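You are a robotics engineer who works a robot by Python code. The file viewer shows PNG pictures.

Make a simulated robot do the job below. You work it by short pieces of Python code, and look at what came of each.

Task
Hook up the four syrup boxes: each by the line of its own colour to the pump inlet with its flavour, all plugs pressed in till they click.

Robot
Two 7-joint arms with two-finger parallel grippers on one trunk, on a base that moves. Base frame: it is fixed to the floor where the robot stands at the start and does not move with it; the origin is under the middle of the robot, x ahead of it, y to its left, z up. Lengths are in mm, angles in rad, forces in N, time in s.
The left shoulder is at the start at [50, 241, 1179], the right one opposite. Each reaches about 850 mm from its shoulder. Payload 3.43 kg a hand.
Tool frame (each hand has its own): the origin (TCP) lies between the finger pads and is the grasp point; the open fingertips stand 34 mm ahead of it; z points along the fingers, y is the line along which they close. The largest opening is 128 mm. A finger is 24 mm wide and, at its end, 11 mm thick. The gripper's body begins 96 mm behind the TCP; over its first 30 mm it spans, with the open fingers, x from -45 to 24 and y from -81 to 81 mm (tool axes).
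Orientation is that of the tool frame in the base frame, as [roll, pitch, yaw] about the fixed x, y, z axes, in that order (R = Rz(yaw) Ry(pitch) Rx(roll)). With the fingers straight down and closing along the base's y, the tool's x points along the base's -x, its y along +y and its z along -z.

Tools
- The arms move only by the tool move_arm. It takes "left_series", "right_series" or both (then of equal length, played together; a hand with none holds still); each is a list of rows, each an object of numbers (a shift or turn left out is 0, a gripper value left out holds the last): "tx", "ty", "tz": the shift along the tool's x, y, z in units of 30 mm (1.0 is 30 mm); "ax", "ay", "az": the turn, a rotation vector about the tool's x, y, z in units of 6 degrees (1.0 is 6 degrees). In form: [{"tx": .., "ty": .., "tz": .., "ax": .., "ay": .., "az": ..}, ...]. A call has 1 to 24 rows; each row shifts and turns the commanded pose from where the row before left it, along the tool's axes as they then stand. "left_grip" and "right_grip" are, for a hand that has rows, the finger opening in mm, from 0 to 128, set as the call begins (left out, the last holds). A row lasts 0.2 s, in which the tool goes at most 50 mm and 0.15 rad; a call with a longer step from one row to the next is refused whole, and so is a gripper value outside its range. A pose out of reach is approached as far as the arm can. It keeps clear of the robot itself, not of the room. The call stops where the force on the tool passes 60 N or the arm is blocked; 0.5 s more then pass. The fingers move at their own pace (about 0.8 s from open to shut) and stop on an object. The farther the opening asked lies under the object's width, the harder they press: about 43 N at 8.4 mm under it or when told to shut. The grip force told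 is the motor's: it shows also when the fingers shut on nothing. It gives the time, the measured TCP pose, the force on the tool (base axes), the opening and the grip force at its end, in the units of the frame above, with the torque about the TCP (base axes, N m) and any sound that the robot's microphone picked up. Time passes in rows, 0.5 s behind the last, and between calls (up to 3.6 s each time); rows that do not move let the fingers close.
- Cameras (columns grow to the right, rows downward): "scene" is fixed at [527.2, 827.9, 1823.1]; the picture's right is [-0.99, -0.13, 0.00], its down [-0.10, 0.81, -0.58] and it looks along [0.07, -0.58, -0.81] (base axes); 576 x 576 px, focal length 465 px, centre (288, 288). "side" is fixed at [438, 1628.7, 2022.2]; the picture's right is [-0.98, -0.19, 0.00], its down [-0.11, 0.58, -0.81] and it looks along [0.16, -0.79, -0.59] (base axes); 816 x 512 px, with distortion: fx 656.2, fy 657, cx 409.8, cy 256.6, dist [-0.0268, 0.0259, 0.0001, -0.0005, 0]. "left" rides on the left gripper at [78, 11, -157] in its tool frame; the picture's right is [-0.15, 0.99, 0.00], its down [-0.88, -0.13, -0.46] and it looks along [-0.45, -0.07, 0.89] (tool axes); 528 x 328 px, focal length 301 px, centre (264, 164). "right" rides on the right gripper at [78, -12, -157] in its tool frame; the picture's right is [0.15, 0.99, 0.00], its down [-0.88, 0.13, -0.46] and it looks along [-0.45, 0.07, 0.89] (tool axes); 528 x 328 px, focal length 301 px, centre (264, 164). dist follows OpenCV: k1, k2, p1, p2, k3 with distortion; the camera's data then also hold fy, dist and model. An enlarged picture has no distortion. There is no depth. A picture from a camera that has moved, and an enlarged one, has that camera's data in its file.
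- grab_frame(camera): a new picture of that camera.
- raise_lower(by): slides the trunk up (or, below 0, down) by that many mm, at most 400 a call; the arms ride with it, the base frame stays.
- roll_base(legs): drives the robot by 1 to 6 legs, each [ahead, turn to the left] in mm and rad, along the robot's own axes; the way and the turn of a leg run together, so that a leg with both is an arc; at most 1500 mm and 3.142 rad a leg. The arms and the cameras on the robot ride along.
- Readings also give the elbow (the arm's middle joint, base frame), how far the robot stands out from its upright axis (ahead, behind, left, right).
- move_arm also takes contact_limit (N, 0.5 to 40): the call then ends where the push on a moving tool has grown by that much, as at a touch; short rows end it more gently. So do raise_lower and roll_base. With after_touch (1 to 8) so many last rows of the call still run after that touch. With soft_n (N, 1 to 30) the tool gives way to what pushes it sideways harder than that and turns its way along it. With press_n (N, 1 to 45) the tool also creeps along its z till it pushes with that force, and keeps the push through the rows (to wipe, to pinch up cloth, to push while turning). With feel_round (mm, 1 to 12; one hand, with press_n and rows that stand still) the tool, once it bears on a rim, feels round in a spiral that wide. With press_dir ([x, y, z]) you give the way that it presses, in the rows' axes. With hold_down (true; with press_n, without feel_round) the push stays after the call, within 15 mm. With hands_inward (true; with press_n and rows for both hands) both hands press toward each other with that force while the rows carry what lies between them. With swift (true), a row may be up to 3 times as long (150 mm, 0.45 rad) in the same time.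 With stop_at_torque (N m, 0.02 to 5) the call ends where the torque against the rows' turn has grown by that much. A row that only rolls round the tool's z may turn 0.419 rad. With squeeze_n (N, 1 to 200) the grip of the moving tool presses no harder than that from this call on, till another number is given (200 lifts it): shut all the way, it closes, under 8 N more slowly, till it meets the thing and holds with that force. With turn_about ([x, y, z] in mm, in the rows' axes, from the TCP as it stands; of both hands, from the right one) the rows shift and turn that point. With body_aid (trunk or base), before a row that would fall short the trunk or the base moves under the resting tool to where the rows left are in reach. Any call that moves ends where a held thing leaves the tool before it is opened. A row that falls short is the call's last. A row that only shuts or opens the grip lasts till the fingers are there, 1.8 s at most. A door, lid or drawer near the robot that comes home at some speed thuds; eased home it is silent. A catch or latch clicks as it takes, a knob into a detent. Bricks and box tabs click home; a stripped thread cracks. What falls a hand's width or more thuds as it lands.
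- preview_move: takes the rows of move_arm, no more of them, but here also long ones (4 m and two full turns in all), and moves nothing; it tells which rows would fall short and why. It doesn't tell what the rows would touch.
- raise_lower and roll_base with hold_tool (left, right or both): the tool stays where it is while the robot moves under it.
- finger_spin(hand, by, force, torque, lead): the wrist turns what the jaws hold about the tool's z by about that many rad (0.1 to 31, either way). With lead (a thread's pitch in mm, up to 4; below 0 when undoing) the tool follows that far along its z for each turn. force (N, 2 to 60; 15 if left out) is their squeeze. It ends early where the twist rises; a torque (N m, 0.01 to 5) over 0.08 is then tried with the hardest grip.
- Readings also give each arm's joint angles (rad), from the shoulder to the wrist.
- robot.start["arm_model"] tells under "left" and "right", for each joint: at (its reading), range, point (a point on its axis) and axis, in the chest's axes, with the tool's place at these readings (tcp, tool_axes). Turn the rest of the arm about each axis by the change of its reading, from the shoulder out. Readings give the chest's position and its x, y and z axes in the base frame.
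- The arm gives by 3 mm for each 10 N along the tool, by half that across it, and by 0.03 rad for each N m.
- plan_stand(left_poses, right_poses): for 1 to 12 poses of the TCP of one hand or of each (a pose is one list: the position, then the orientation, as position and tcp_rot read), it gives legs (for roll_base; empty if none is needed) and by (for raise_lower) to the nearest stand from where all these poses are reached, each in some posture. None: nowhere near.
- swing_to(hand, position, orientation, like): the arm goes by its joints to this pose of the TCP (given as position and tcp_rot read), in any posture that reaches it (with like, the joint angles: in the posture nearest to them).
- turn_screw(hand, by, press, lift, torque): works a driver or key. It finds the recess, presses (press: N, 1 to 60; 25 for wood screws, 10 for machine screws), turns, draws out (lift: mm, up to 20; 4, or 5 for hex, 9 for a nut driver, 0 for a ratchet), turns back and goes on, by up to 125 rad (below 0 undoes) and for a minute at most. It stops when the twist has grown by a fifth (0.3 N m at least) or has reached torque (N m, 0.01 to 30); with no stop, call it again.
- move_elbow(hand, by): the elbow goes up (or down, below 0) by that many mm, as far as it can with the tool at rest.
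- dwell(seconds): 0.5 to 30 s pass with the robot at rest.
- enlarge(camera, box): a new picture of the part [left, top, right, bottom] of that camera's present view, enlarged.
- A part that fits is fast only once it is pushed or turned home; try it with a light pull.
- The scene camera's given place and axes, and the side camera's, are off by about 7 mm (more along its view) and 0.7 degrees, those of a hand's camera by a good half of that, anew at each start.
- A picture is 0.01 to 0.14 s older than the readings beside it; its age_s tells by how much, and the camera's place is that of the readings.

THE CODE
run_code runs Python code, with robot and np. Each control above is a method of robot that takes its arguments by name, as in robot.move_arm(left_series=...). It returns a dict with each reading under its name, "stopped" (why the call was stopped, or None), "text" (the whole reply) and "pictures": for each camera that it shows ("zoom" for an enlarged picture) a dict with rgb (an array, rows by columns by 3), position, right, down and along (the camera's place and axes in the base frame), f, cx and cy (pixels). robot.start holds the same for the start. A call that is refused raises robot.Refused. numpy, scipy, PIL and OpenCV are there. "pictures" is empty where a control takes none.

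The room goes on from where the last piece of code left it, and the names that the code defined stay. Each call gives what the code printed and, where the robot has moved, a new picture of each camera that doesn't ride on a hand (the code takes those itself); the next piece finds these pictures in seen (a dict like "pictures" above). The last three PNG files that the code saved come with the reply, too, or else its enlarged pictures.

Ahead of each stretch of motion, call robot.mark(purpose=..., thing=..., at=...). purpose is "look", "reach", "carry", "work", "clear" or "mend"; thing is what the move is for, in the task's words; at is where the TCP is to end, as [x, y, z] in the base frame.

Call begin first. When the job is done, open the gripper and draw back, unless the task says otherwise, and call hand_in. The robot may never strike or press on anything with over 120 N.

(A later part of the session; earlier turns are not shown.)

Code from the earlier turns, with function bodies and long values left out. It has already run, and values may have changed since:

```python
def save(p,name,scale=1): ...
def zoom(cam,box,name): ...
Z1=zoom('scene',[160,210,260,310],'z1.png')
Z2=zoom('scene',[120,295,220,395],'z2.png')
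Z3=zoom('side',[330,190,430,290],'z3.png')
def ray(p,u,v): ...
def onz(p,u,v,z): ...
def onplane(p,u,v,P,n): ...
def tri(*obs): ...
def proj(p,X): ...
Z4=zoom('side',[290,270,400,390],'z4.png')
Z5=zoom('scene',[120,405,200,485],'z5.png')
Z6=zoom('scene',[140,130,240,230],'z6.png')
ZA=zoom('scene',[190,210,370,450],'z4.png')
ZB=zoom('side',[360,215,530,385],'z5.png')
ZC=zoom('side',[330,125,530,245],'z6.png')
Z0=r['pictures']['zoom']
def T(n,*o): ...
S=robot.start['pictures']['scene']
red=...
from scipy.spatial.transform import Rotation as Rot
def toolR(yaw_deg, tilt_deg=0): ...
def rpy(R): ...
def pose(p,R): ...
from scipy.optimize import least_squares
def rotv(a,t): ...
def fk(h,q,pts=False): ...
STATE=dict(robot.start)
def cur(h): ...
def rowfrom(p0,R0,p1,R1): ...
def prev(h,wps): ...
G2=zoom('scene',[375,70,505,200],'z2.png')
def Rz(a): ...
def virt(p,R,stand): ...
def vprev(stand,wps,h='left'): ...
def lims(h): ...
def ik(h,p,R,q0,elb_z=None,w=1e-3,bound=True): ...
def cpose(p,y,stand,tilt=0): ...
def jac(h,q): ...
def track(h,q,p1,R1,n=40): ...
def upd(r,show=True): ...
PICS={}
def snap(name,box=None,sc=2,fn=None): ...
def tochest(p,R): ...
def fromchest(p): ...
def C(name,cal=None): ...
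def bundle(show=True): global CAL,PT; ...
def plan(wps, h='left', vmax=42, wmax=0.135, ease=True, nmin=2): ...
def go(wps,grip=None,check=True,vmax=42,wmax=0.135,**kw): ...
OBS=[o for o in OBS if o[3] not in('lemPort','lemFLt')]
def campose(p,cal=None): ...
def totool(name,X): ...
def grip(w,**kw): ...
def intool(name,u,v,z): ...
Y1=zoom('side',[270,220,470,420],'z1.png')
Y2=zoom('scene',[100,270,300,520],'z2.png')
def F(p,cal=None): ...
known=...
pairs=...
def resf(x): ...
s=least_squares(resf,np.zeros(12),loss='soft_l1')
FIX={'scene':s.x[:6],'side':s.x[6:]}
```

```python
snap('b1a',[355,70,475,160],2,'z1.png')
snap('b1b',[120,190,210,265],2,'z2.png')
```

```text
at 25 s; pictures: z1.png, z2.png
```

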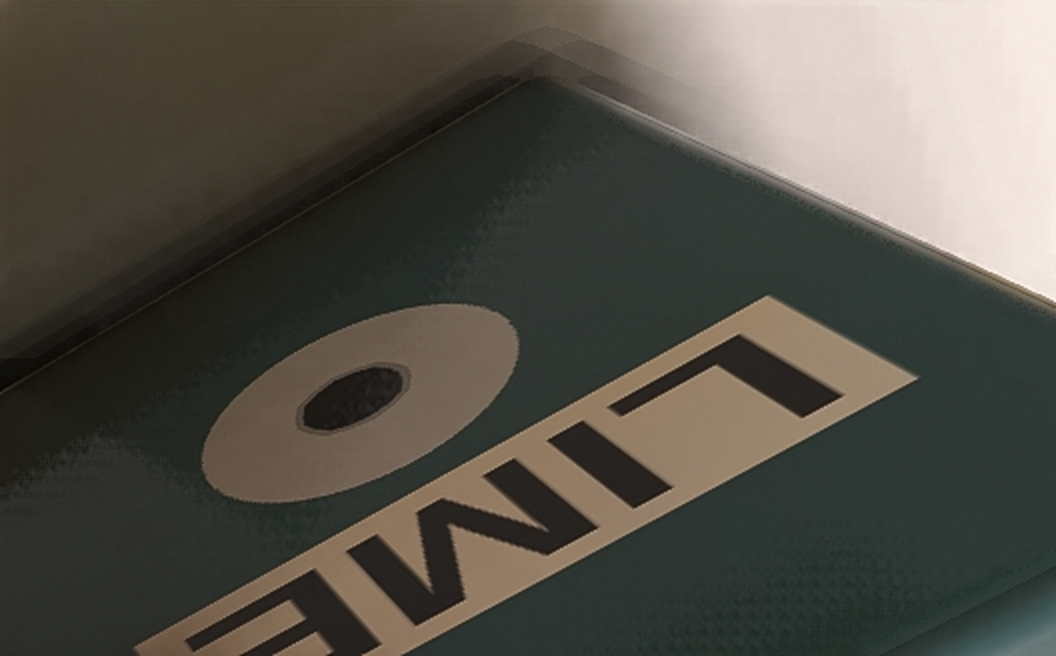

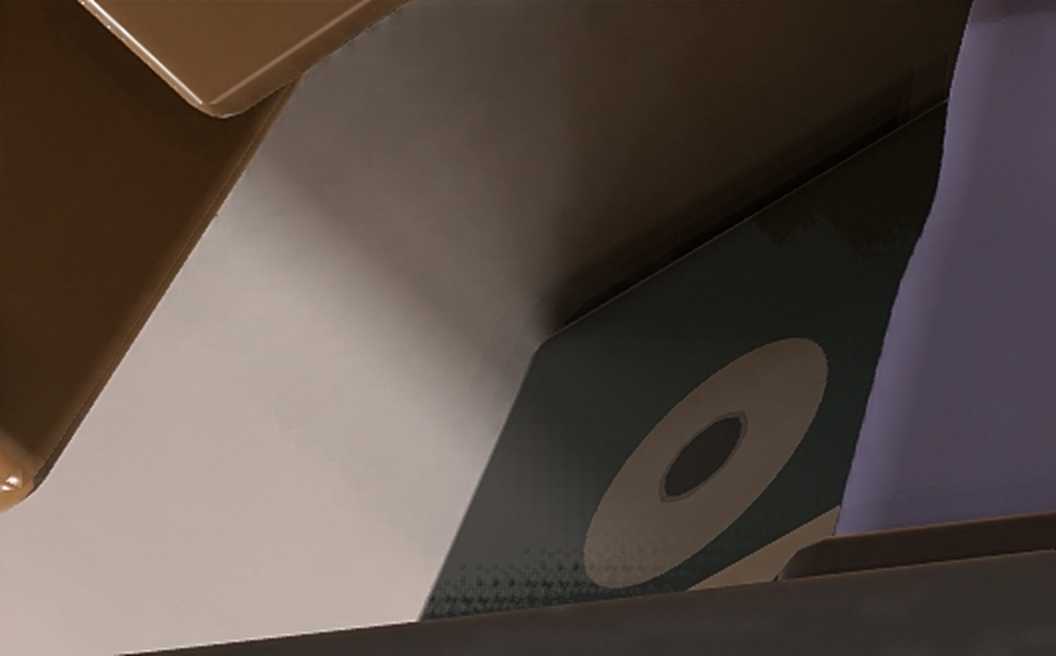

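```python
print('lime',tri((C('b1a'),353,398),(C('a0'),942,106)),tri((C('b1a'),353,398),(F(Z1),320,443)),tri((C('b1a'),353,398),(F(Z3),430,386)))
print('cola',tri((C('b1b'),703,457),(F(Z1),415,132)),tri((C('b1b'),703,457),(F(Z3),506,200)))
for z in (900,903,906): print(z,onz(C('b1a'),353,398,z),onz(C('b1b'),703,457,z))
print('face bottom',[onz(C(k),u,v,859) for k,u,v in [('b1a',520,82),('b1a',0,392),('b1b',945,101),('b1b',560,333)]])
print('lemon rear top edge',[onz(C('b1'),u,v,988.5) for u,v in [(262,405),(550,215),(873,0)]],'cola corner',onz(C('b1b'),25,492,988.5))
for uv in [(550,562),(509,530),(593,520),(400,190),(613,160),(440,460),(643,440)]: print(uv,intool('b1z',*uv,26.5))
```

```text
lime (array([774.78, 193.02, 906.25]), [0.3, 0.3]) (array([775.51, 193.28, 904.23]), [0.1, 0.1]) (array([776.24, 193.9 , 900.63]), [1.2, 1.2])
cola (array([769.56,  10.73, 901.52]), [0.0, 0.0]) (array([769.12,  11.76, 903.17]), [0.4, 0.4])
900 [777.99 193.89 900.  ] [770.34   9.53 900.  ]
903 [776.31 193.44 903.  ] [768.78  11.93 903.  ]
906 [774.62 193.   906.  ] [767.21  14.33 906.  ]
face bottom [array([779.1, 229.7, 859. ]), array([776.46, 168.13, 859.  ]), array([770.91,  31.78, 859.  ]), array([768.81, -23.6 , 859.  ])]
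lemon rear top edge [array([694.54,  77.22, 988.5 ]), array([697.28, 149.97, 988.5 ]), array([699.3 , 210.02, 988.5 ])] cola corner [704.63  50.32 988.5 ]
(550, 562) [-30.29  -0.91  26.5 ]
(509, 530) [-26.22  -4.32  26.5 ]
(593, 520) [-26.32   3.69  26.5 ]
(400, 190) [ 9.19 -9.25 26.5 ]
(613, 160) [ 9.22  9.57 26.5 ]
(440, 460) [-17.83  -9.7   26.5 ]
(643, 440) [-18.53   9.27  26.5 ]
at 25 s; pictures: none, as the robot has not moved
```

```python
HP=-2.4
def hv(a): a=np.radians(a); return np.array([np.cos(a),np.sin(a),0]),np.array([-np.sin(a),np.cos(a),0])
INL={'lime':np.array([776.3,193.3,902.5]),'cola':np.array([768.8,11.9,902.5])}
INL['lemon']=INL['cola']+(INL['lime']-INL['cola'])/3; INL['cherry']=INL['cola']+2*(INL['lime']-INL['cola'])/3
h,l=hv(HP)
t=INL['lemon']-h*34+l*0.6+[0,0,26.5]
print(t)
go([(t,HP)],vmax=20,wmax=0.1)
snap('b2');snap('b2z',[215,120,335,210],2,'z1.png')
```

```text
[737.35  74.39 929.  ]
t 26.3 stop None L [740.5, 73.8, 928.6] [3.139, 0.008, 3.101] F [3.4, 3.7, 0.1] Tq [0.09, -0.1, -0.32] w 17.4 42.8
   q [0.972, 1.534, -1.14, 1.63, 1.532, -1.41, 1.644] elb [753.4, 370.3, 1213.7] base [203.6, 462.0, -1.589] chest [202.4, 459.0, 1224.0]
   * left joints allow a turn about the tool's z of [4.538, -1.222]
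at 26 s; pictures: scene, side, b2.png, z1.png
```

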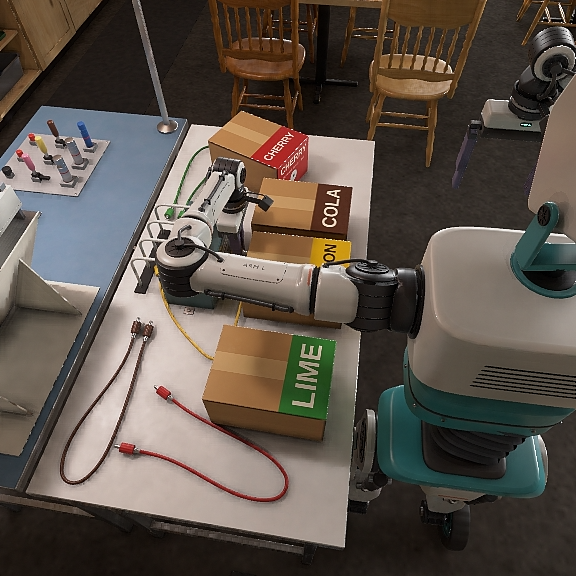

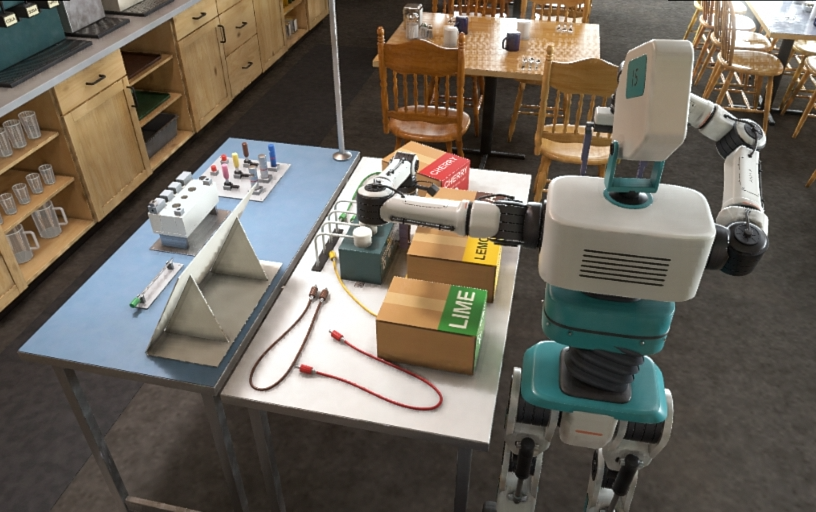

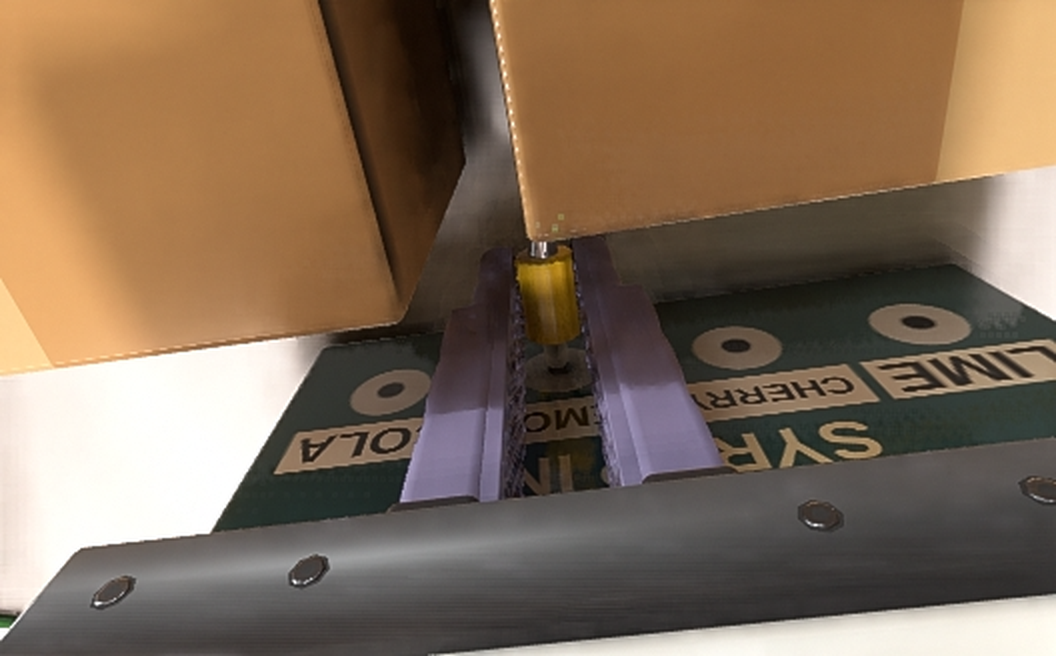

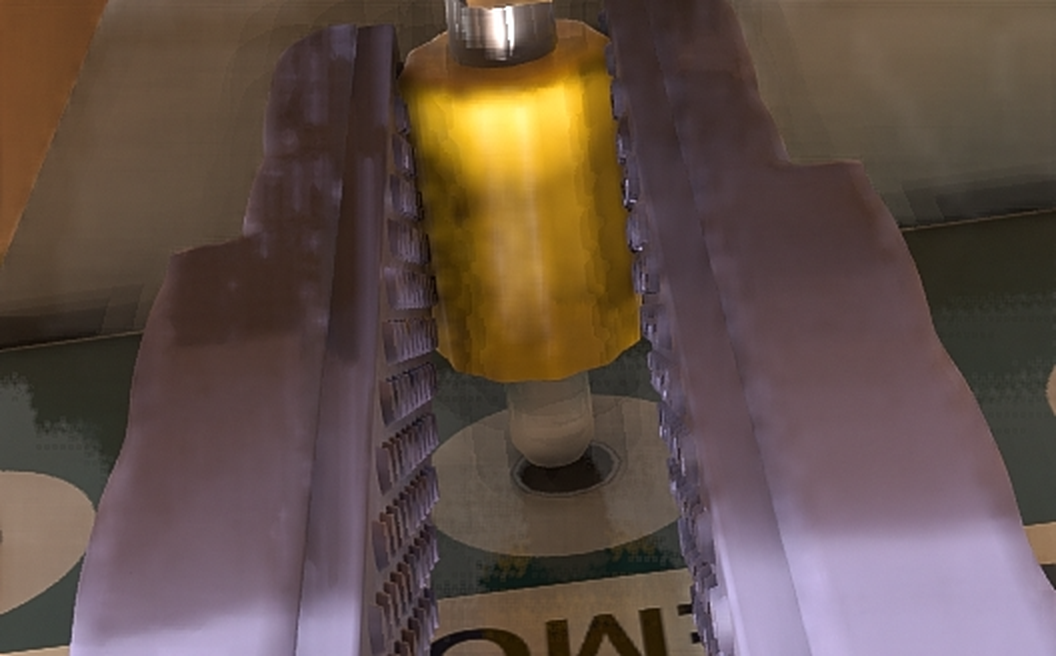

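```python
snap('b2a',[340,130,500,200],2,'z1.png')
snap('b2b',[160,165,240,215],2,'z2.png')
print(robot.dwell(seconds=0.5)['text'][:400])
```

```text
time: 26.8
left_position: [740.6, 73.6, 928.7]
left_tcp_rot: [3.139, 0.008, 3.101]
left_ft_force: [3.9, 3.1, 0.3]
left_mean force: [3.58, 2.58, 0.27]
left_wrist_torque: [0.08, -0.07, -0.25]
left_gripper_width: 17.4
left_gripper_force: 43.3
left_joint angles: [0.974, 1.532, -1.138, 1.63, 1.532, -1.41, 1.646]
left_elbow: [751.9, 367.4, 1213.5]
right_position: [197.9, 87.5, 1221.9]
right_tcp_rot: [3.
at 27 s; pictures: scene, side, z1.png, z2.png
```

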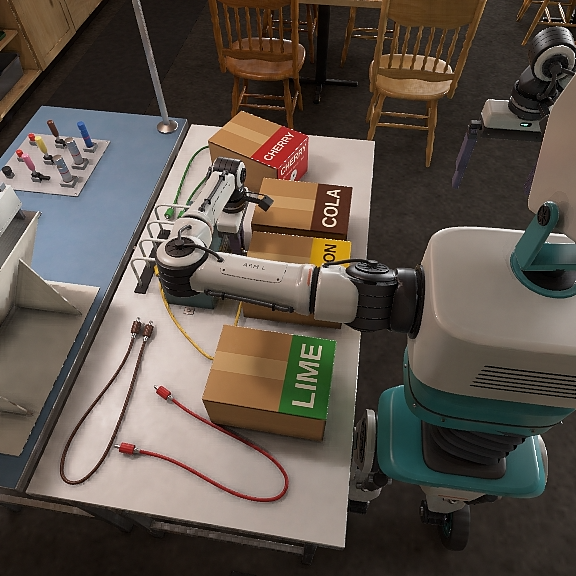

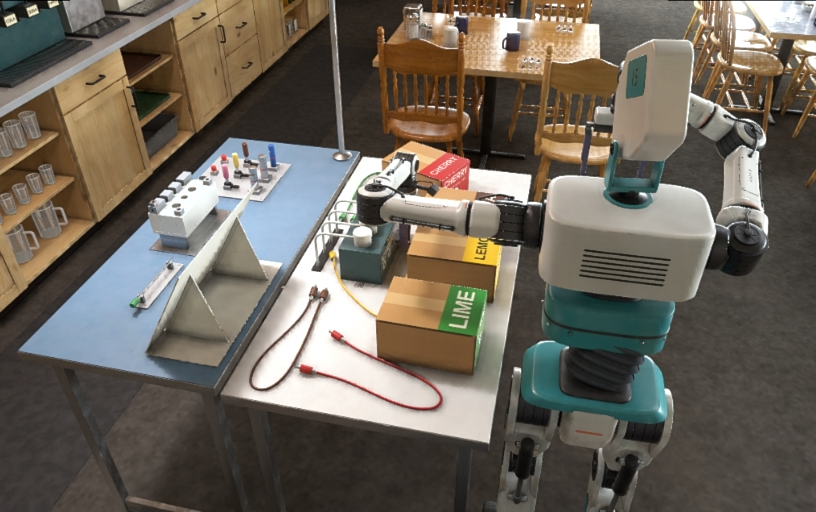

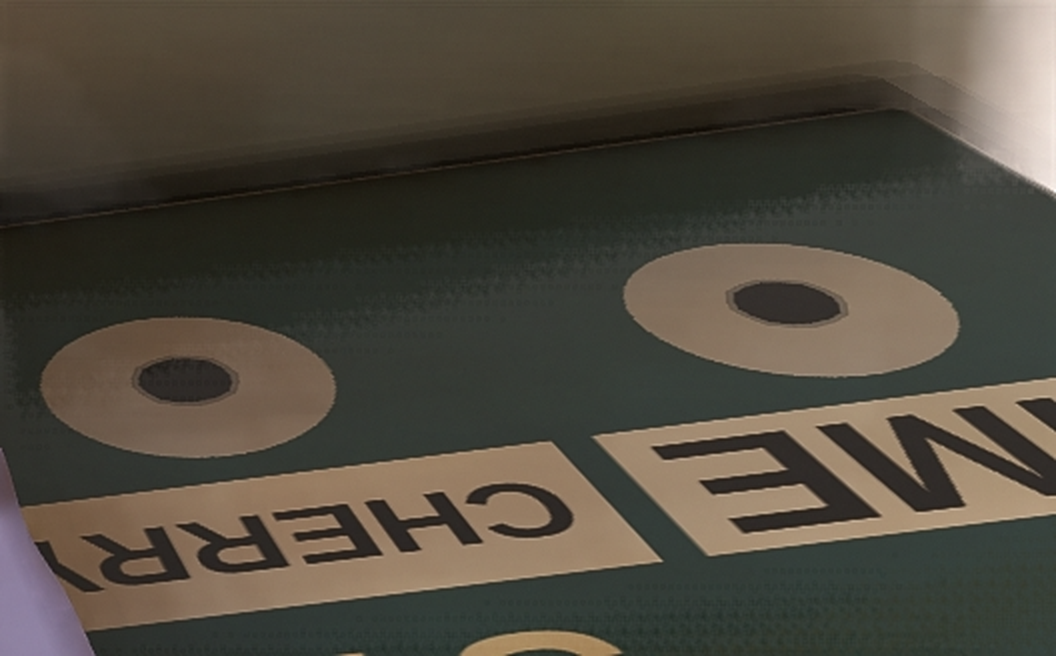

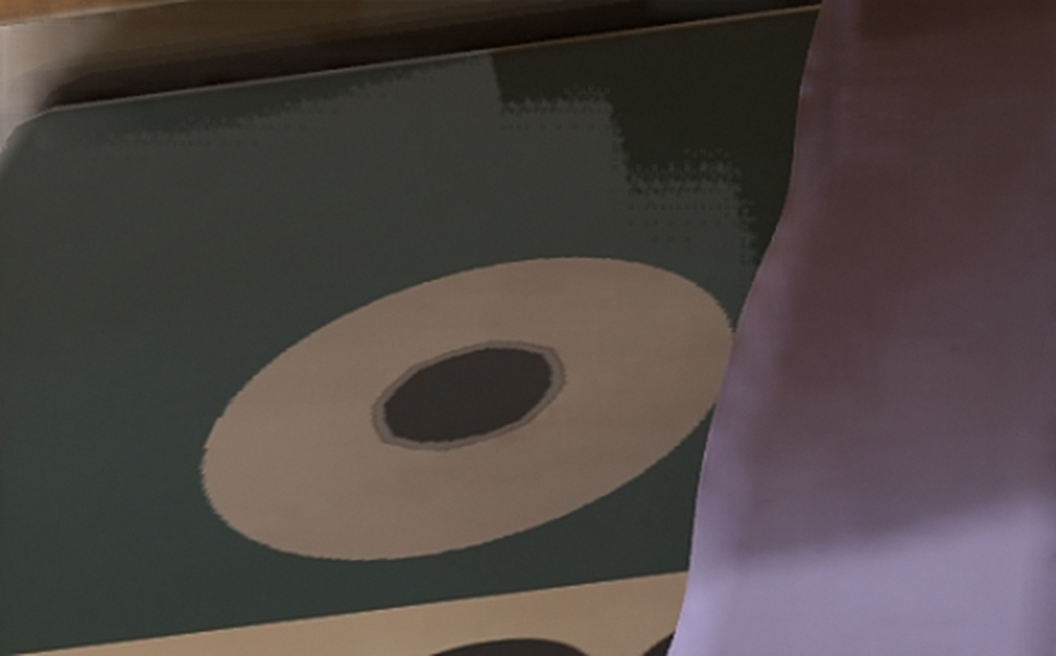

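```python
OBS+=[('b1a',353,398,'inLime'),('b2a',787,303,'inLime'),('a0',942,106,'inLime'),('b1b',703,457,'inCola'),('b2b',468,395,'inCola'),('b2a',185,380,'inCherry'),('a0',930,174,'inCherry'),('b2z',566,468,'inLemon'),('a0',919,236,'inLemon')]
bundle()
for z in (24,26.5,29):
    P=np.array([intool(*a,z) for a in [('b2b',468,395),('b2z',566,468),('b2a',185,380),('b2a',787,303)]]);print(z,P[1],np.linalg.norm(np.diff(P,axis=0),axis=1),P[3]-P[0])
print([intool('b2z',*uv,26.5) for uv in [(551,453),(510,420),(594,410)]])
# height of the inlet above the face's lower edge
P=intool('b2a',185,380,26.5);_,_,Rt,tp=campose(PICS['b2a']);X=tp+Rt@P
print(X,onplane(C('b2a'),185,205,X,hv(HP)[0]),onplane(C('b2a'),180,317,X,hv(HP)[0]),onplane(C('b2a'),197,458,X,hv(HP)[0]),onplane(C('b2a'),41,385,X,hv(HP)[0]),onplane(C('b2a'),336,385,X,hv(HP)[0]))
```

```text
CAL [-1.02 -7.3   1.82  3.01  4.76  0.56] rms 0.3307975838555093
   res a0 colFLt [0.56 1.83]
   res L0 colFLt [ 1.57 -0.89]
   res a0 screw [1.16 2.66]
   brAend [950.7  334.72 864.95]
   brAtip [949.5  282.85 876.43]
   brBend [914.71 340.84 865.38]
   brBtip [909.8  288.51 873.98]
   colFLt [468.05  61.12 988.82]
   inCherry [773.01 132.79 905.29]
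   inCola [768.13  13.22 904.76]
   inLemon [769.52  73.09 906.93]
   inLime [775.62 193.13 904.73]
   lemFRt [458.76  81.32 982.32]
   lemRLb [699.1  243.45 857.86]
   lemRLt [699.54 245.28 988.66]
   limRRb [713.75 343.62 856.87]
   limRRt [714.39 344.36 988.88]
   screw [837.08 241.79 863.4 ]
   yAend [823.49 327.16 873.64]
   yBend [784.67 320.1  875.49]
   yBtip [793.9  267.79 868.4 ]
24 [-30.69   0.48  24.  ] [60.   59.97 60.07] [  0.14 180.03  -0.  ]
26.5 [-32.19   0.43  26.5 ] [60.84 60.8  60.91] [  0.15 182.55  -0.  ]
29 [-33.69   0.38  29.  ] [61.67 61.64 61.75] [  0.15 185.06   0.  ]
[array([-30.32,  -0.79,  26.5 ]), array([-26.15,  -4.19,  26.5 ]), array([-26.24,   3.82,  26.5 ])]
[774.82 133.65 902.37] [775.35 146.3  861.89] [774.97 137.26 889.08] [774.67 130.21 917.11] [774.22 119.43 899.65] [775.39 147.37 907.08]
at 27 s; pictures: none, as the robot has not moved
```

```python
def rel(steps,**kw):
    rows=[dict(tx=s[0]/30,ty=s[1]/30,tz=s[2]/30) for s in steps]
    return upd(robot.move_arm(left_series=rows,**kw))
robot.mark(purpose='work',thing='press the yellow plug into the LEMON inlet',at=[754,74,929])
r=rel([(0,1.2,-1.0)]+[(-2,0,0)]*8,contact_limit=22)
snap('b3z',[215,120,335,210],2,'z1.png')
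```

```text
t 28.9 stop None L [748.6, 74.0, 931.2] [3.138, -0.009, 3.101] F [-8.9, 4.6, 2.7] Tq [0.11, 0.1, -0.03] w 17.4 43.0
   q [0.972, 1.534, -1.133, 1.583, 1.557, -1.415, 1.593] elb [751.3, 369.7, 1214.4] base [203.5, 462.0, -1.589] chest [201.6, 459.6, 1222.9]
   * left joints allow a turn about the tool's z of [4.538, -1.396]
at 29 s; pictures: scene, side, z1.png
```

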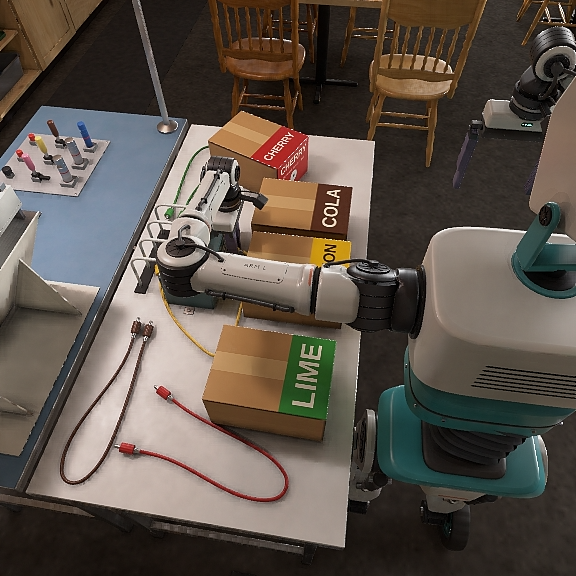

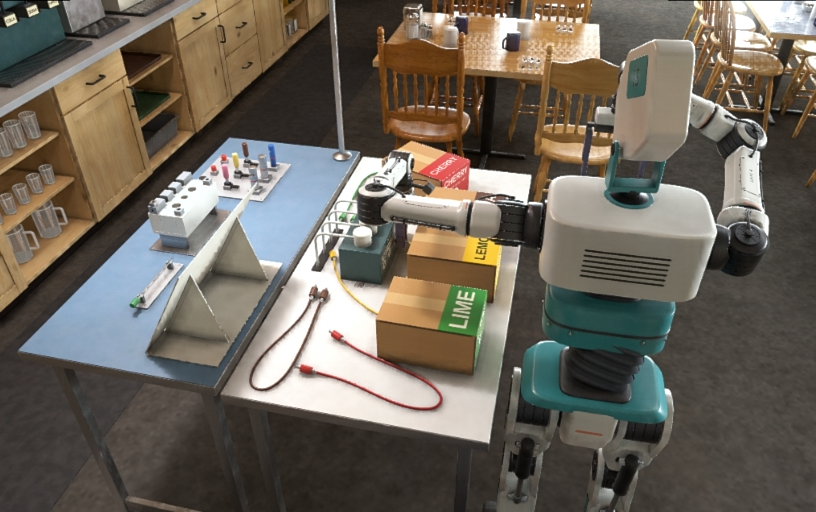

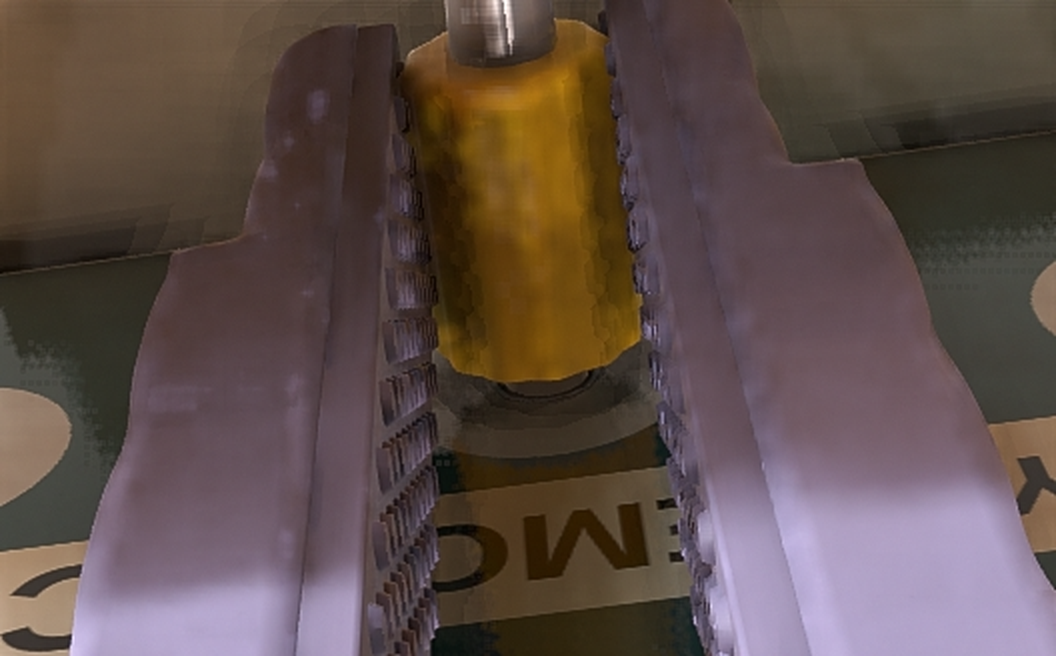

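```python
r=rel([(-2,0.2,-0.3)]*3+[(-2,0,0)]*4,contact_limit=22)
snap('b4z',[215,120,335,210],2,'z1.png')
print(r['text'])
```

```text
t 30.6 stop None L [753.8, 73.3, 931.4] [3.134, -0.023, 3.097] F [-20.8, 7.0, -1.9] Tq [0.12, 0.35, 0.04] w 17.4 42.5
   q [0.97, 1.529, -1.127, 1.546, 1.576, -1.421, 1.557] elb [751.3, 367.1, 1212.0] base [202.5, 458.7, -1.589] chest [200.1, 458.1, 1224.1]
   * left joints allow a turn about the tool's z of [4.538, -1.396]
   * heard snap
time: 30.6
left_position: [753.8, 73.3, 931.4]
left_tcp_rot: [3.134, -0.023, 3.097]
left_ft_force: [-20.8, 7.0, -1.9]
left_wrist_torque: [0.12, 0.35, 0.04]
left_gripper_width: 17.4
left_gripper_force: 42.5
left_joint angles: [0.97, 1.529, -1.127, 1.546, 1.576, -1.421, 1.557]
left_elbow: [751.3, 367.1, 1212.0]
right_position: [197.0, 86.3, 1221.7]
right_tcp_rot: [3.139, 0.001, 1.552]
right_ft_force: [-0.5, 0.1, 1.1]
right_wrist_torque: [-0.01, -0.02, -0.01]
right_gripper_width: 128.1
right_gripper_force: 0.1
right_joint angles: [1.901, 0.147, -1.196, 1.534, -1.23, 1.984, -1.62]
right_elbow: [-73.0, 125.0, 1330.5]
left joints allow a turn about the tool's z of: [4.538, -1.396]
trunk travel left (down, up): [-395.0, 6.0]
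robot x, y, heading: [202.5, 458.7, -1.589]
stands out: [441.0, 280.0, 611.0, 334.0]
chest position: [200.1, 458.1, 1224.1]
chest axes: [[-0.018, -0.9998, 0.0005], [0.9998, -0.018, 0.0021], [-0.0021, 0.0006, 1.0]]
heard: snap
at 31 s; pictures: scene, side, z1.png
```

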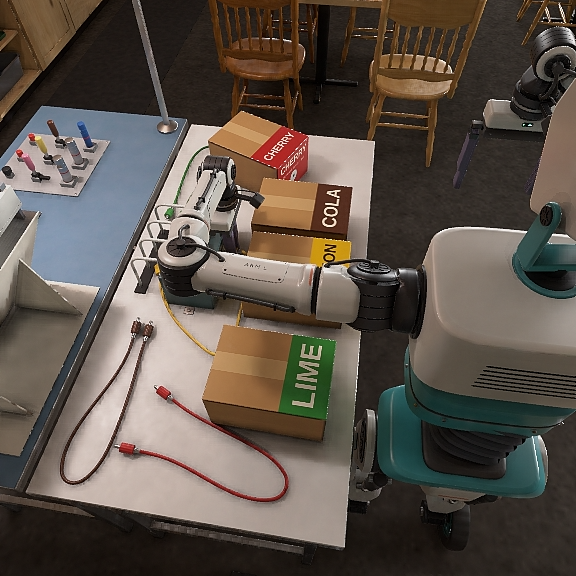

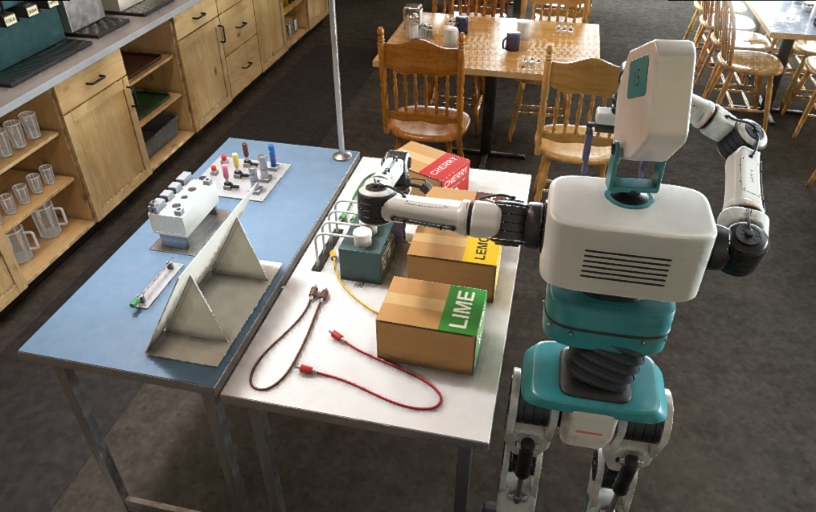

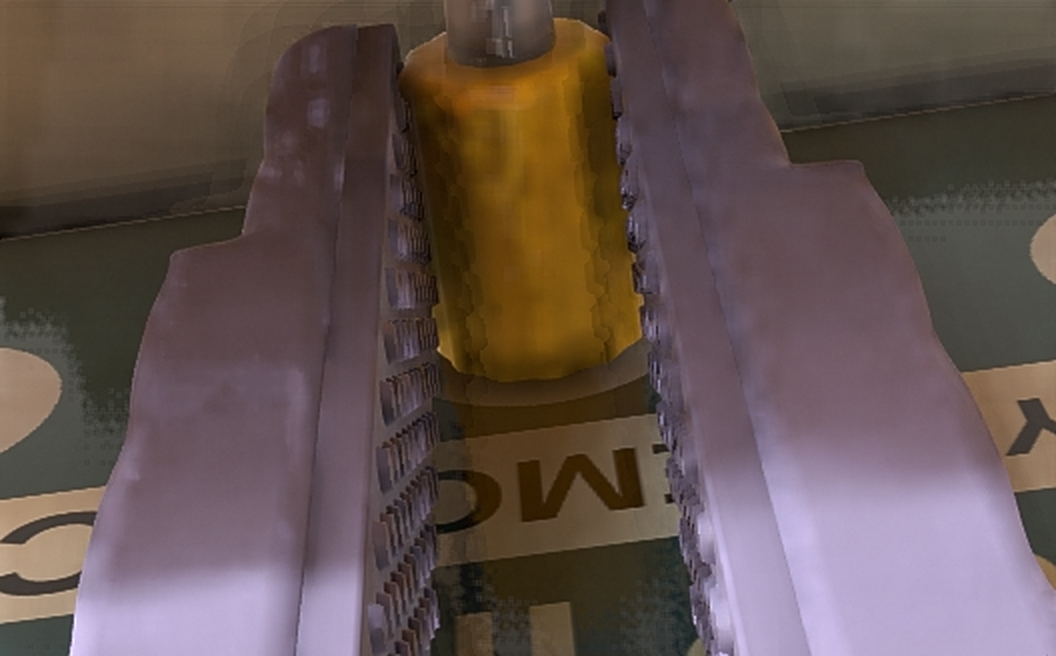

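```python
r=rel([(5,-0.5,0),(6,-0.5,0),(5,-0.5,0),(2.5,0,0),(0,0,0),(0,0,0)])
snap('b5z',[215,120,335,210],2,'z1.png')
```

```text
t 31.9 stop None L [752.0, 74.8, 930.6] [-3.14, 0.012, 3.109] F [7.2, 1.4, -1.2] Tq [0.03, -0.15, -0.13] w 17.4 43.0
   q [0.965, 1.539, -1.126, 1.595, 1.536, -1.412, 1.611] elb [748.9, 370.0, 1215.3] base [202.7, 458.6, -1.589] chest [202.8, 459.4, 1224.8]
   * left_mean force [7.41, 1.37, -0.84]
   * right_mean force [0.09, -0.24, 0.09]
   * left joints allow a turn about the tool's z of [4.538, -1.396]
at 32 s; pictures: scene, side, z1.png
```

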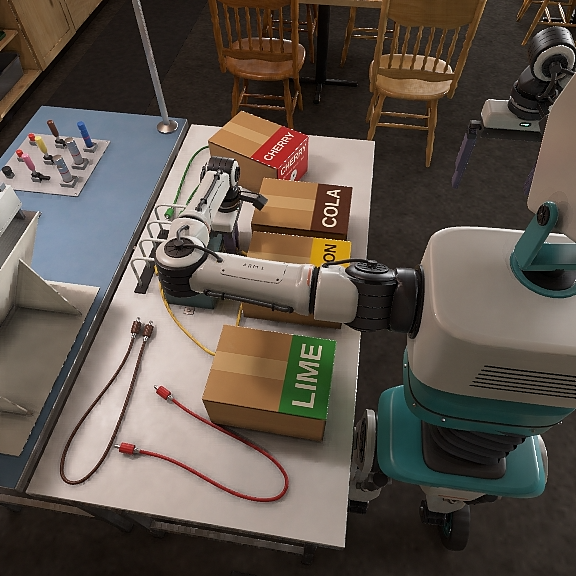

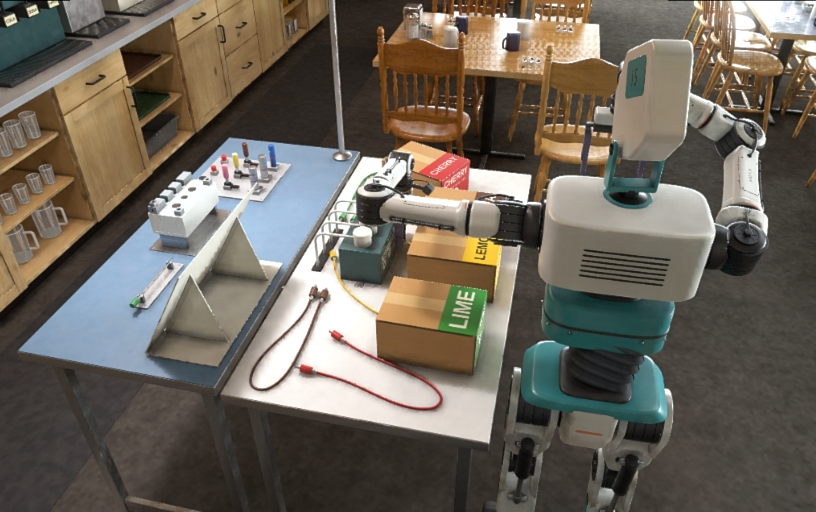

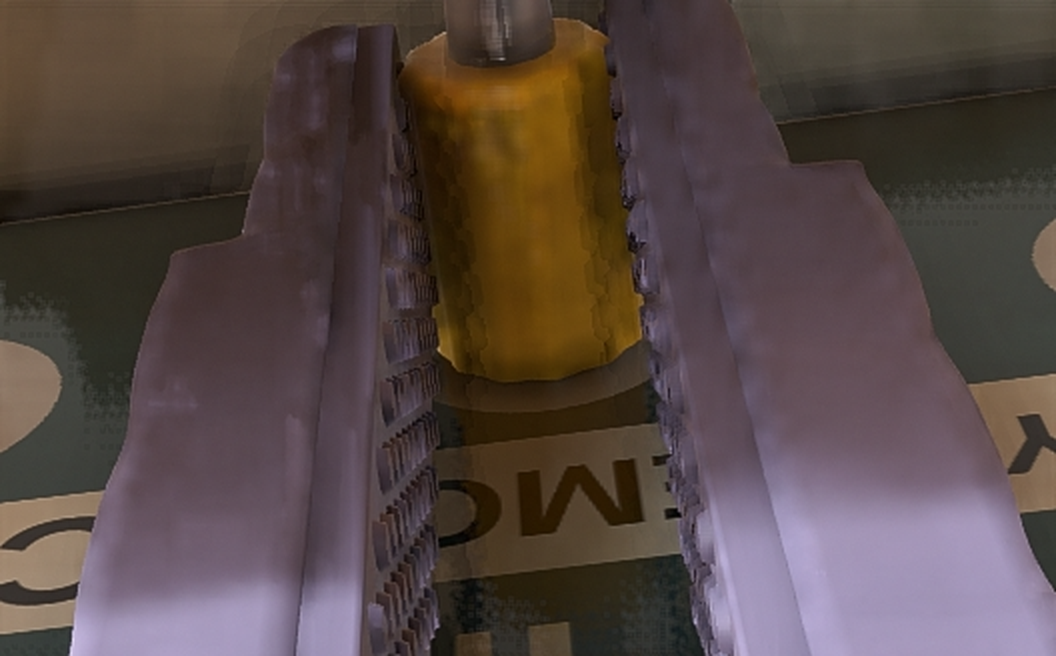

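```python
Y1=zoom('side',[300,225,390,325],'z1.png')
Y2=zoom('scene',[125,240,245,370],'z2.png')
```

```text
at 32 s; pictures: z1.png, z2.png
```

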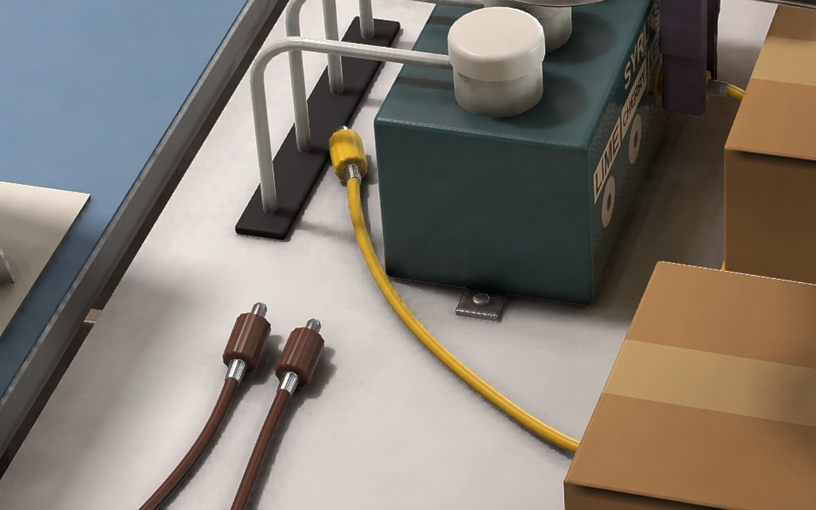

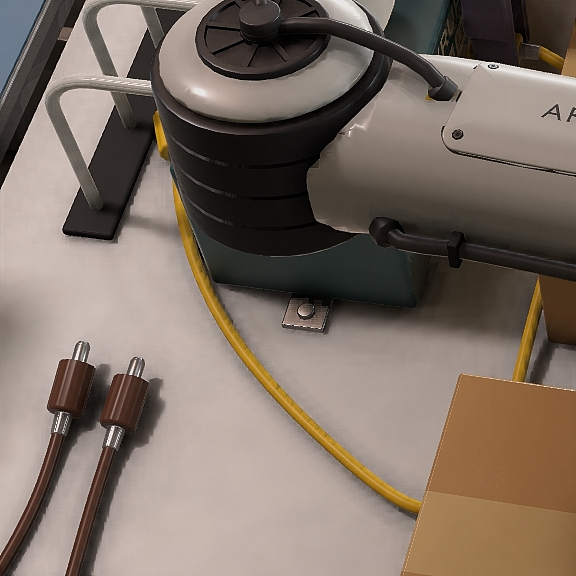

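```python
import time,shutil,os
print(shutil.which('gcc'), shutil.which('cc'), os.cpu_count())
def curve3d(pa,A,pb,B):
    # for each pixel in A find the point on polyline B (other camera) that meets its ray
    B=np.array(B,float);t=np.linspace(0,len(B)-1,400);BB=np.column_stack([np.interp(t,range(len(B)),B[:,i]) for i in (0,1)])
    out=[]
    for a in A:
        rs=[tri((pa,*a),(pb,*b)) for b in BB]
        ds=[np.linalg.norm(proj(pb,X)-b) for (X,e),b in zip(rs,BB)]
        i=int(np.argmin(ds));out.append([*rs[i][0],ds[i]])
    return np.array(out)
A=[(353,185),(361,235),(378,275),(410,320),(460,370),(520,415),(575,446)]
B=[(163,140),(176,180),(186,235),(205,290),(235,340),(280,398),(330,448),(380,487),(420,508)]
print(curve3d(F(Y1),A,F(Y2),B))
print([onz(F(Y1),*a,862) for a in A]); print([onz(F(Y2),*a,862) for a in B])
print('plug',onz(F(Y1),347,150,868),onz(F(Y1),345,128,868))
print('strand1',onz(F(Y2),538,285,862),onz(F(Y2),521,380,862))
```

```text
None None 2
[[930.76 167.48 873.5    0.12]
 [917.79 198.97 863.39   0.08]
 [898.75 231.44 862.8    0.08]
 [871.51 264.59 861.45   0.11]
 [833.87 300.96 861.91   0.08]
 [793.24 331.78 862.99   0.07]
 [759.06 350.66 863.33   0.2 ]]
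[array([935.78, 152.83, 862.  ]), array([918.33, 197.27, 862.  ]), array([899.09, 230.47, 862.  ]), array([871.24, 265.26, 862.  ]), array([833.79, 301.08, 862.  ]), array([793.5 , 330.69, 862.  ]), array([759.51, 349.17, 862.  ])]
[array([950.67, 133.13, 862.  ]), array([934.79, 161.01, 862.  ]), array([918.17, 198.59, 862.  ]), array([897.14, 234.18, 862.  ]), array([871.72, 264.57, 862.  ]), array([837.8 , 297.91, 862.  ]), array([803.65, 324.95, 862.  ]), array([772.02, 344.77, 862.  ]), array([748.53, 354.43, 862.  ])]
plug [945.98 128.49 868.  ] [953.2  107.73 868.  ]
strand1 [711.98 209.   862.  ] [710.21 271.46 862.  ]
at 32 s; pictures: none, as the robot has not moved
```

```python
src='''
import numpy as np
from scipy.spatial.transform import Rotation as Rot
from scipy.interpolate import CubicSpline
def skew(v):
    K=np.zeros(v.shape[:-1]+(3,3));K[...,0,1]=-v[...,2];K[...,0,2]=v[...,1];K[...,1,0]=v[...,2];K[...,1,2]=-v[...,0];K[...,2,0]=-v[...,1];K[...,2,1]=v[...,0];return K
def Rz(a): c,s=np.cos(a),np.sin(a);return np.array([[c,-s,0],[s,c,0],[0,0,1.]])
class World:
    def __init__(s,boxes,caps): s.boxes=boxes;s.caps=caps
    def contacts(s,P,r):
        I=[];N=[];D=[]
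        for c,h,a in s.boxes:
            R=Rz(a);q=(P-c)@R;d=np.abs(q)-h;o=np.maximum(d,0);no=np.linalg.norm(o,axis=1);dist=no+np.minimum(d.max(1),0)-r
            for i in np.nonzero(dist<0)[0]:
                n=o[i]/no[i] if no[i]>1e-9 else np.eye(3)[d[i].argmax()]
                I.append(i);N.append(R@(n*np.sign(q[i])));D.append(-dist[i])
        for a,b,rr in s.caps:
            u=b-a;t=np.clip((P-a)@u/(u@u),0,1);w=P-a-t[:,None]*u;nw=np.linalg.norm(w,axis=1);dist=nw-rr-r
            for i in np.nonzero(dist<0)[0]: I.append(i);N.append(w[i]/nw[i]);D.append(-dist[i])
        return np.array(I,int),np.array(N).reshape(-1,3),np.array(D)
class Rod:
    # mm, N; pts: planar rest curve from the held plug's ferrule to the free plug's ferrule
    def __init__(s,pts,h0,h1,N=18,EI=7000.,w=0.0005,wp=0.12,mu=0.7,z=863.):
        pts=np.array(pts,float)[:,:2];t=np.r_[0,np.cumsum(np.linalg.norm(np.diff(pts,axis=0),axis=1))]
        cs=CubicSpline(t,pts);tt=np.linspace(0,t[-1],2000);pp=cs(tt);ss=np.r_[0,np.cumsum(np.linalg.norm(np.diff(pp,axis=0),axis=1))]
        nodes=cs(np.interp(np.linspace(0,ss[-1],N+1),ss,tt));d=np.diff(nodes,axis=0)
        s.L=np.r_[np.linalg.norm(d,axis=1),54.];ang=np.unwrap(np.r_[np.radians(h0)+np.pi,np.arctan2(d[:,1],d[:,0]),np.radians(h1)])
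        s.rest=np.array([Rz(a) for a in np.diff(ang)]);s.Q=np.array([np.eye(3)]*(N+1));s.n=N+1;s.k=EI/s.L[0];s.mu=mu
        s.x0=np.r_[nodes[0],868.];s.R0=Rz(ang[0])
        s.li=np.r_[np.repeat(np.arange(N),4),N,N,N,N,N];s.ls=np.r_[np.concatenate([s.L[i]*np.array([.25,.5,.75,1]) for i in range(N)]),8,18,27,36,50]
        s.r=np.r_[np.full(4*N,3.6),5,9.6,9.6,9.6,4];s.W=np.r_[np.repeat(s.L[:N],4)/4*w,0,wp/3,wp/3,wp/3,0]
        s.mask=(np.arange(s.n)[None,:]<=s.li[:,None]);s.pins=[];s.kc=1.5
    def fk(s,Q):
        X=np.zeros((s.n,3));R=np.zeros((s.n,3,3));x=s.x0;Rp=s.R0
        for i in range(s.n):
            X[i]=x;Rp=Rp@s.rest[i]@Q[i];R[i]=Rp;x=x+Rp[:,0]*s.L[i]
        return X,R,X[s.li]+R[s.li,:,0]*s.ls[:,None]
    def P(s): return s.fk(s.Q)[2]
    def solve(s,W,Pold,iters=25,eps=0.25,visc=2e-5):
        lag=getattr(s,'lag',None)
        def en(Q,grad=False):
            X,R,P=s.fk(Q);th=Rot.from_matrix(Q).as_rotvec()
            I,Nn,D=W.contacts(P,s.r);dP=P-Pold
            E=.5*s.k*(th**2).sum()+s.W@P[:,2]+.5*s.kc*(D**2).sum()+.5*visc*(dP**2).sum()
            G=visc*dP;G[:,2]+=s.W;H=np.tile(np.eye(3)*visc,(len(P),1,1))
            if len(I): np.add.at(G,I,-s.kc*D[:,None]*Nn);np.add.at(H,I,s.kc*Nn[:,:,None]*Nn[:,None,:])
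            if lag is not None and len(lag[0]):
                J_,n_,f_=lag;u=dP[J_];u=u-n_*(u*n_).sum(1)[:,None];m=np.sqrt((u**2).sum(1)+eps**2)
                E+=(s.mu*f_*m).sum();np.add.at(G,J_,(s.mu*f_/m)[:,None]*u);np.add.at(H,J_,(s.mu*f_/m)[:,None,None]*(np.eye(3)-n_[:,:,None]*n_[:,None,:]))
            Tq=np.zeros((s.n,3));HR=[]
            for pin in s.pins:
                if pin[0]=='p':
                    _,i,t=pin;E+=.5*2*((P[i]-t)**2).sum();G[i]+=2*(P[i]-t);H[i]+=2*np.eye(3)
                else:
                    _,j,Rt=pin;v=Rot.from_matrix(R[j]@Rt.T).as_rotvec();E+=.5*4000*v@v;Tq[:j+1]+=4000*v;HR.append(j)
            if not grad: return E
            J=(-skew(P[:,None,:]-X[None,:,:])*s.mask[:,:,None,None]).transpose(0,2,1,3).reshape(len(P),3,-1)
            g=np.einsum('pi,pij->j',G,J)+(s.k*np.einsum('nij,nj->ni',R,th)+Tq).ravel()
            Jf=J.reshape(-1,3*s.n);HH=Jf.T@(H@J).reshape(-1,3*s.n)+s.k*np.eye(3*s.n)
            for j in HR:
                m=(np.arange(s.n)<=j).astype(float);HH+=4000*np.kron(np.outer(m,m),np.eye(3))
            s.G=G;s.th=th;s.R=R
            return E,g,HH,R,(I,Nn,s.kc*D)
        for it in range(iters):
            E,g,HH,R,c=en(s.Q,True);d=-np.linalg.solve(HH,g).reshape(-1,3);a=min(1,0.15/max(1e-9,np.abs(np.cumsum(d,0)).max()))
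            dl=np.einsum('nji,nj->ni',R,d)
            for ls in range(8):
                Q=s.Q@Rot.from_rotvec(a*dl).as_matrix()
                if en(Q)<E: break
                a*=.4
            else: break
            s.Q=Q
            if it==iters//2: lag=c
            if a*np.abs(d).max()<2e-5: break
        s.lag=en(s.Q,True)[4]
    def move(s,W,x1,R1,step=4.,iters=14):
        x0,R0=s.x0.copy(),s.R0.copy();w=Rot.from_matrix(R1@R0.T).as_rotvec()
        n=int(max(np.linalg.norm(x1-x0)/step,np.linalg.norm(w)/(step*0.012),1))+1
        for k in range(1,n+1):
            Pold=s.P();Rold=s.R0
            s.x0=x0+(x1-x0)*k/n;s.R0=Rot.from_rotvec(w*k/n).as_matrix()@R0
            s.Q[0]=s.rest[0].T@s.R0.T@Rold@s.rest[0]@s.Q[0]
            s.solve(W,Pold,iters)
    def settle(s,W,n=15):
        for k in range(n): s.solve(W,s.P(),10)
'''
open('rod.py','w').write(src)
import importlib,sys
sys.path.insert(0,'.')
try:
    import rod; importlib.reload(rod)
except Exception as e:
    print('import',e); import types; rod=types.ModuleType('rod'); exec(src,rod.__dict__)
yel=[(519,133),(516,170),(519,220),(528,290),(536,360),(538,420),(528,455),(505,477),(478,483),(450,472),(431,445),(426,400),(428,330),(435,260),(446,190),(456,135)]
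YEL=np.array([onz(F(Z4),*a,862) for a in yel]);print(YEL.round(),np.linalg.norm(np.diff(YEL,axis=0),axis=1).sum())
brn=[(315,137),(300,165),(275,220),(250,280),(215,350),(180,415),(140,468),(100,497),(60,508),(25,500),(7,475),(14,435),(45,380),(90,325),(150,272),(205,220),(240,172),(263,125)]
BRN=np.array([onz(F(Z4),*a,862) for a in brn]);print(BRN.round(),np.linalg.norm(np.diff(BRN,axis=0),axis=1).sum())
RED=np.array([onz(F(S),*uv,863) for uv in red]);print(RED.round())
GRN=np.array([onz(F(Z6),*uv,862) for uv in [(255,458),(275,415),(300,375),(345,320),(385,268),(418,226)]]+[onz(F(Z6),*uv,862) for uv in [(397,96),(365,105),(325,135),(290,185),(255,265),(225,345),(197,425)]]);print(GRN.round())
```

```text
[[787. 308. 862.]
 [781. 343. 862.]
 [768. 389. 862.]
 [748. 448. 862.]
 [730. 504. 862.]
 [718. 550. 862.]
 [718. 577. 862.]
 [727. 596. 862.]
 [740. 603. 862.]
 [757. 598. 862.]
 [773. 580. 862.]
 [785. 547. 862.]
 [798. 492. 862.]
 [810. 433. 862.]
 [819. 370. 862.]
 [826. 318. 862.]] 624.5083976326234
[[ 914.  337.  862.]
 [ 916.  365.  862.]
 [ 916.  417.  862.]
 [ 914.  471.  862.]
 [ 916.  532.  862.]
 [ 919.  585.  862.]
 [ 927.  628.  862.]
 [ 942.  652.  862.]
 [ 960.  664.  862.]
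 [ 981.  662.  862.]
 [ 998.  647.  862.]
 [1005.  618.  862.]
 [1004.  574.  862.]
 [ 995.  526.  862.]
 [ 975.  476.  862.]
 [ 958.  425.  862.]
 [ 951.  378.  862.]
 [ 950.  332.  862.]] 709.8468710745368
[[816. 544. 863.]
 [768. 558. 863.]
 [690. 579. 863.]
 [614. 603. 863.]
 [561. 629. 863.]
 [532. 658. 863.]
 [531. 683. 863.]
 [552. 696. 863.]
 [599. 697. 863.]
 [650. 677. 863.]
 [706. 642. 863.]
 [764. 611. 863.]
 [820. 596. 863.]]
[[ 936.  -99.  862.]
 [ 933. -130.  862.]
 [ 927. -161.  862.]
 [ 914. -204.  862.]
 [ 902. -247.  862.]
 [ 892. -282.  862.]
 [ 927. -391.  862.]
 [ 943. -381.  862.]
 [ 960. -352.  862.]
 [ 969. -308.  862.]
 [ 972. -241.  862.]
 [ 972. -178.  862.]
 [ 971. -119.  862.]]
at 32 s; pictures: none, as the robot has not moved
```

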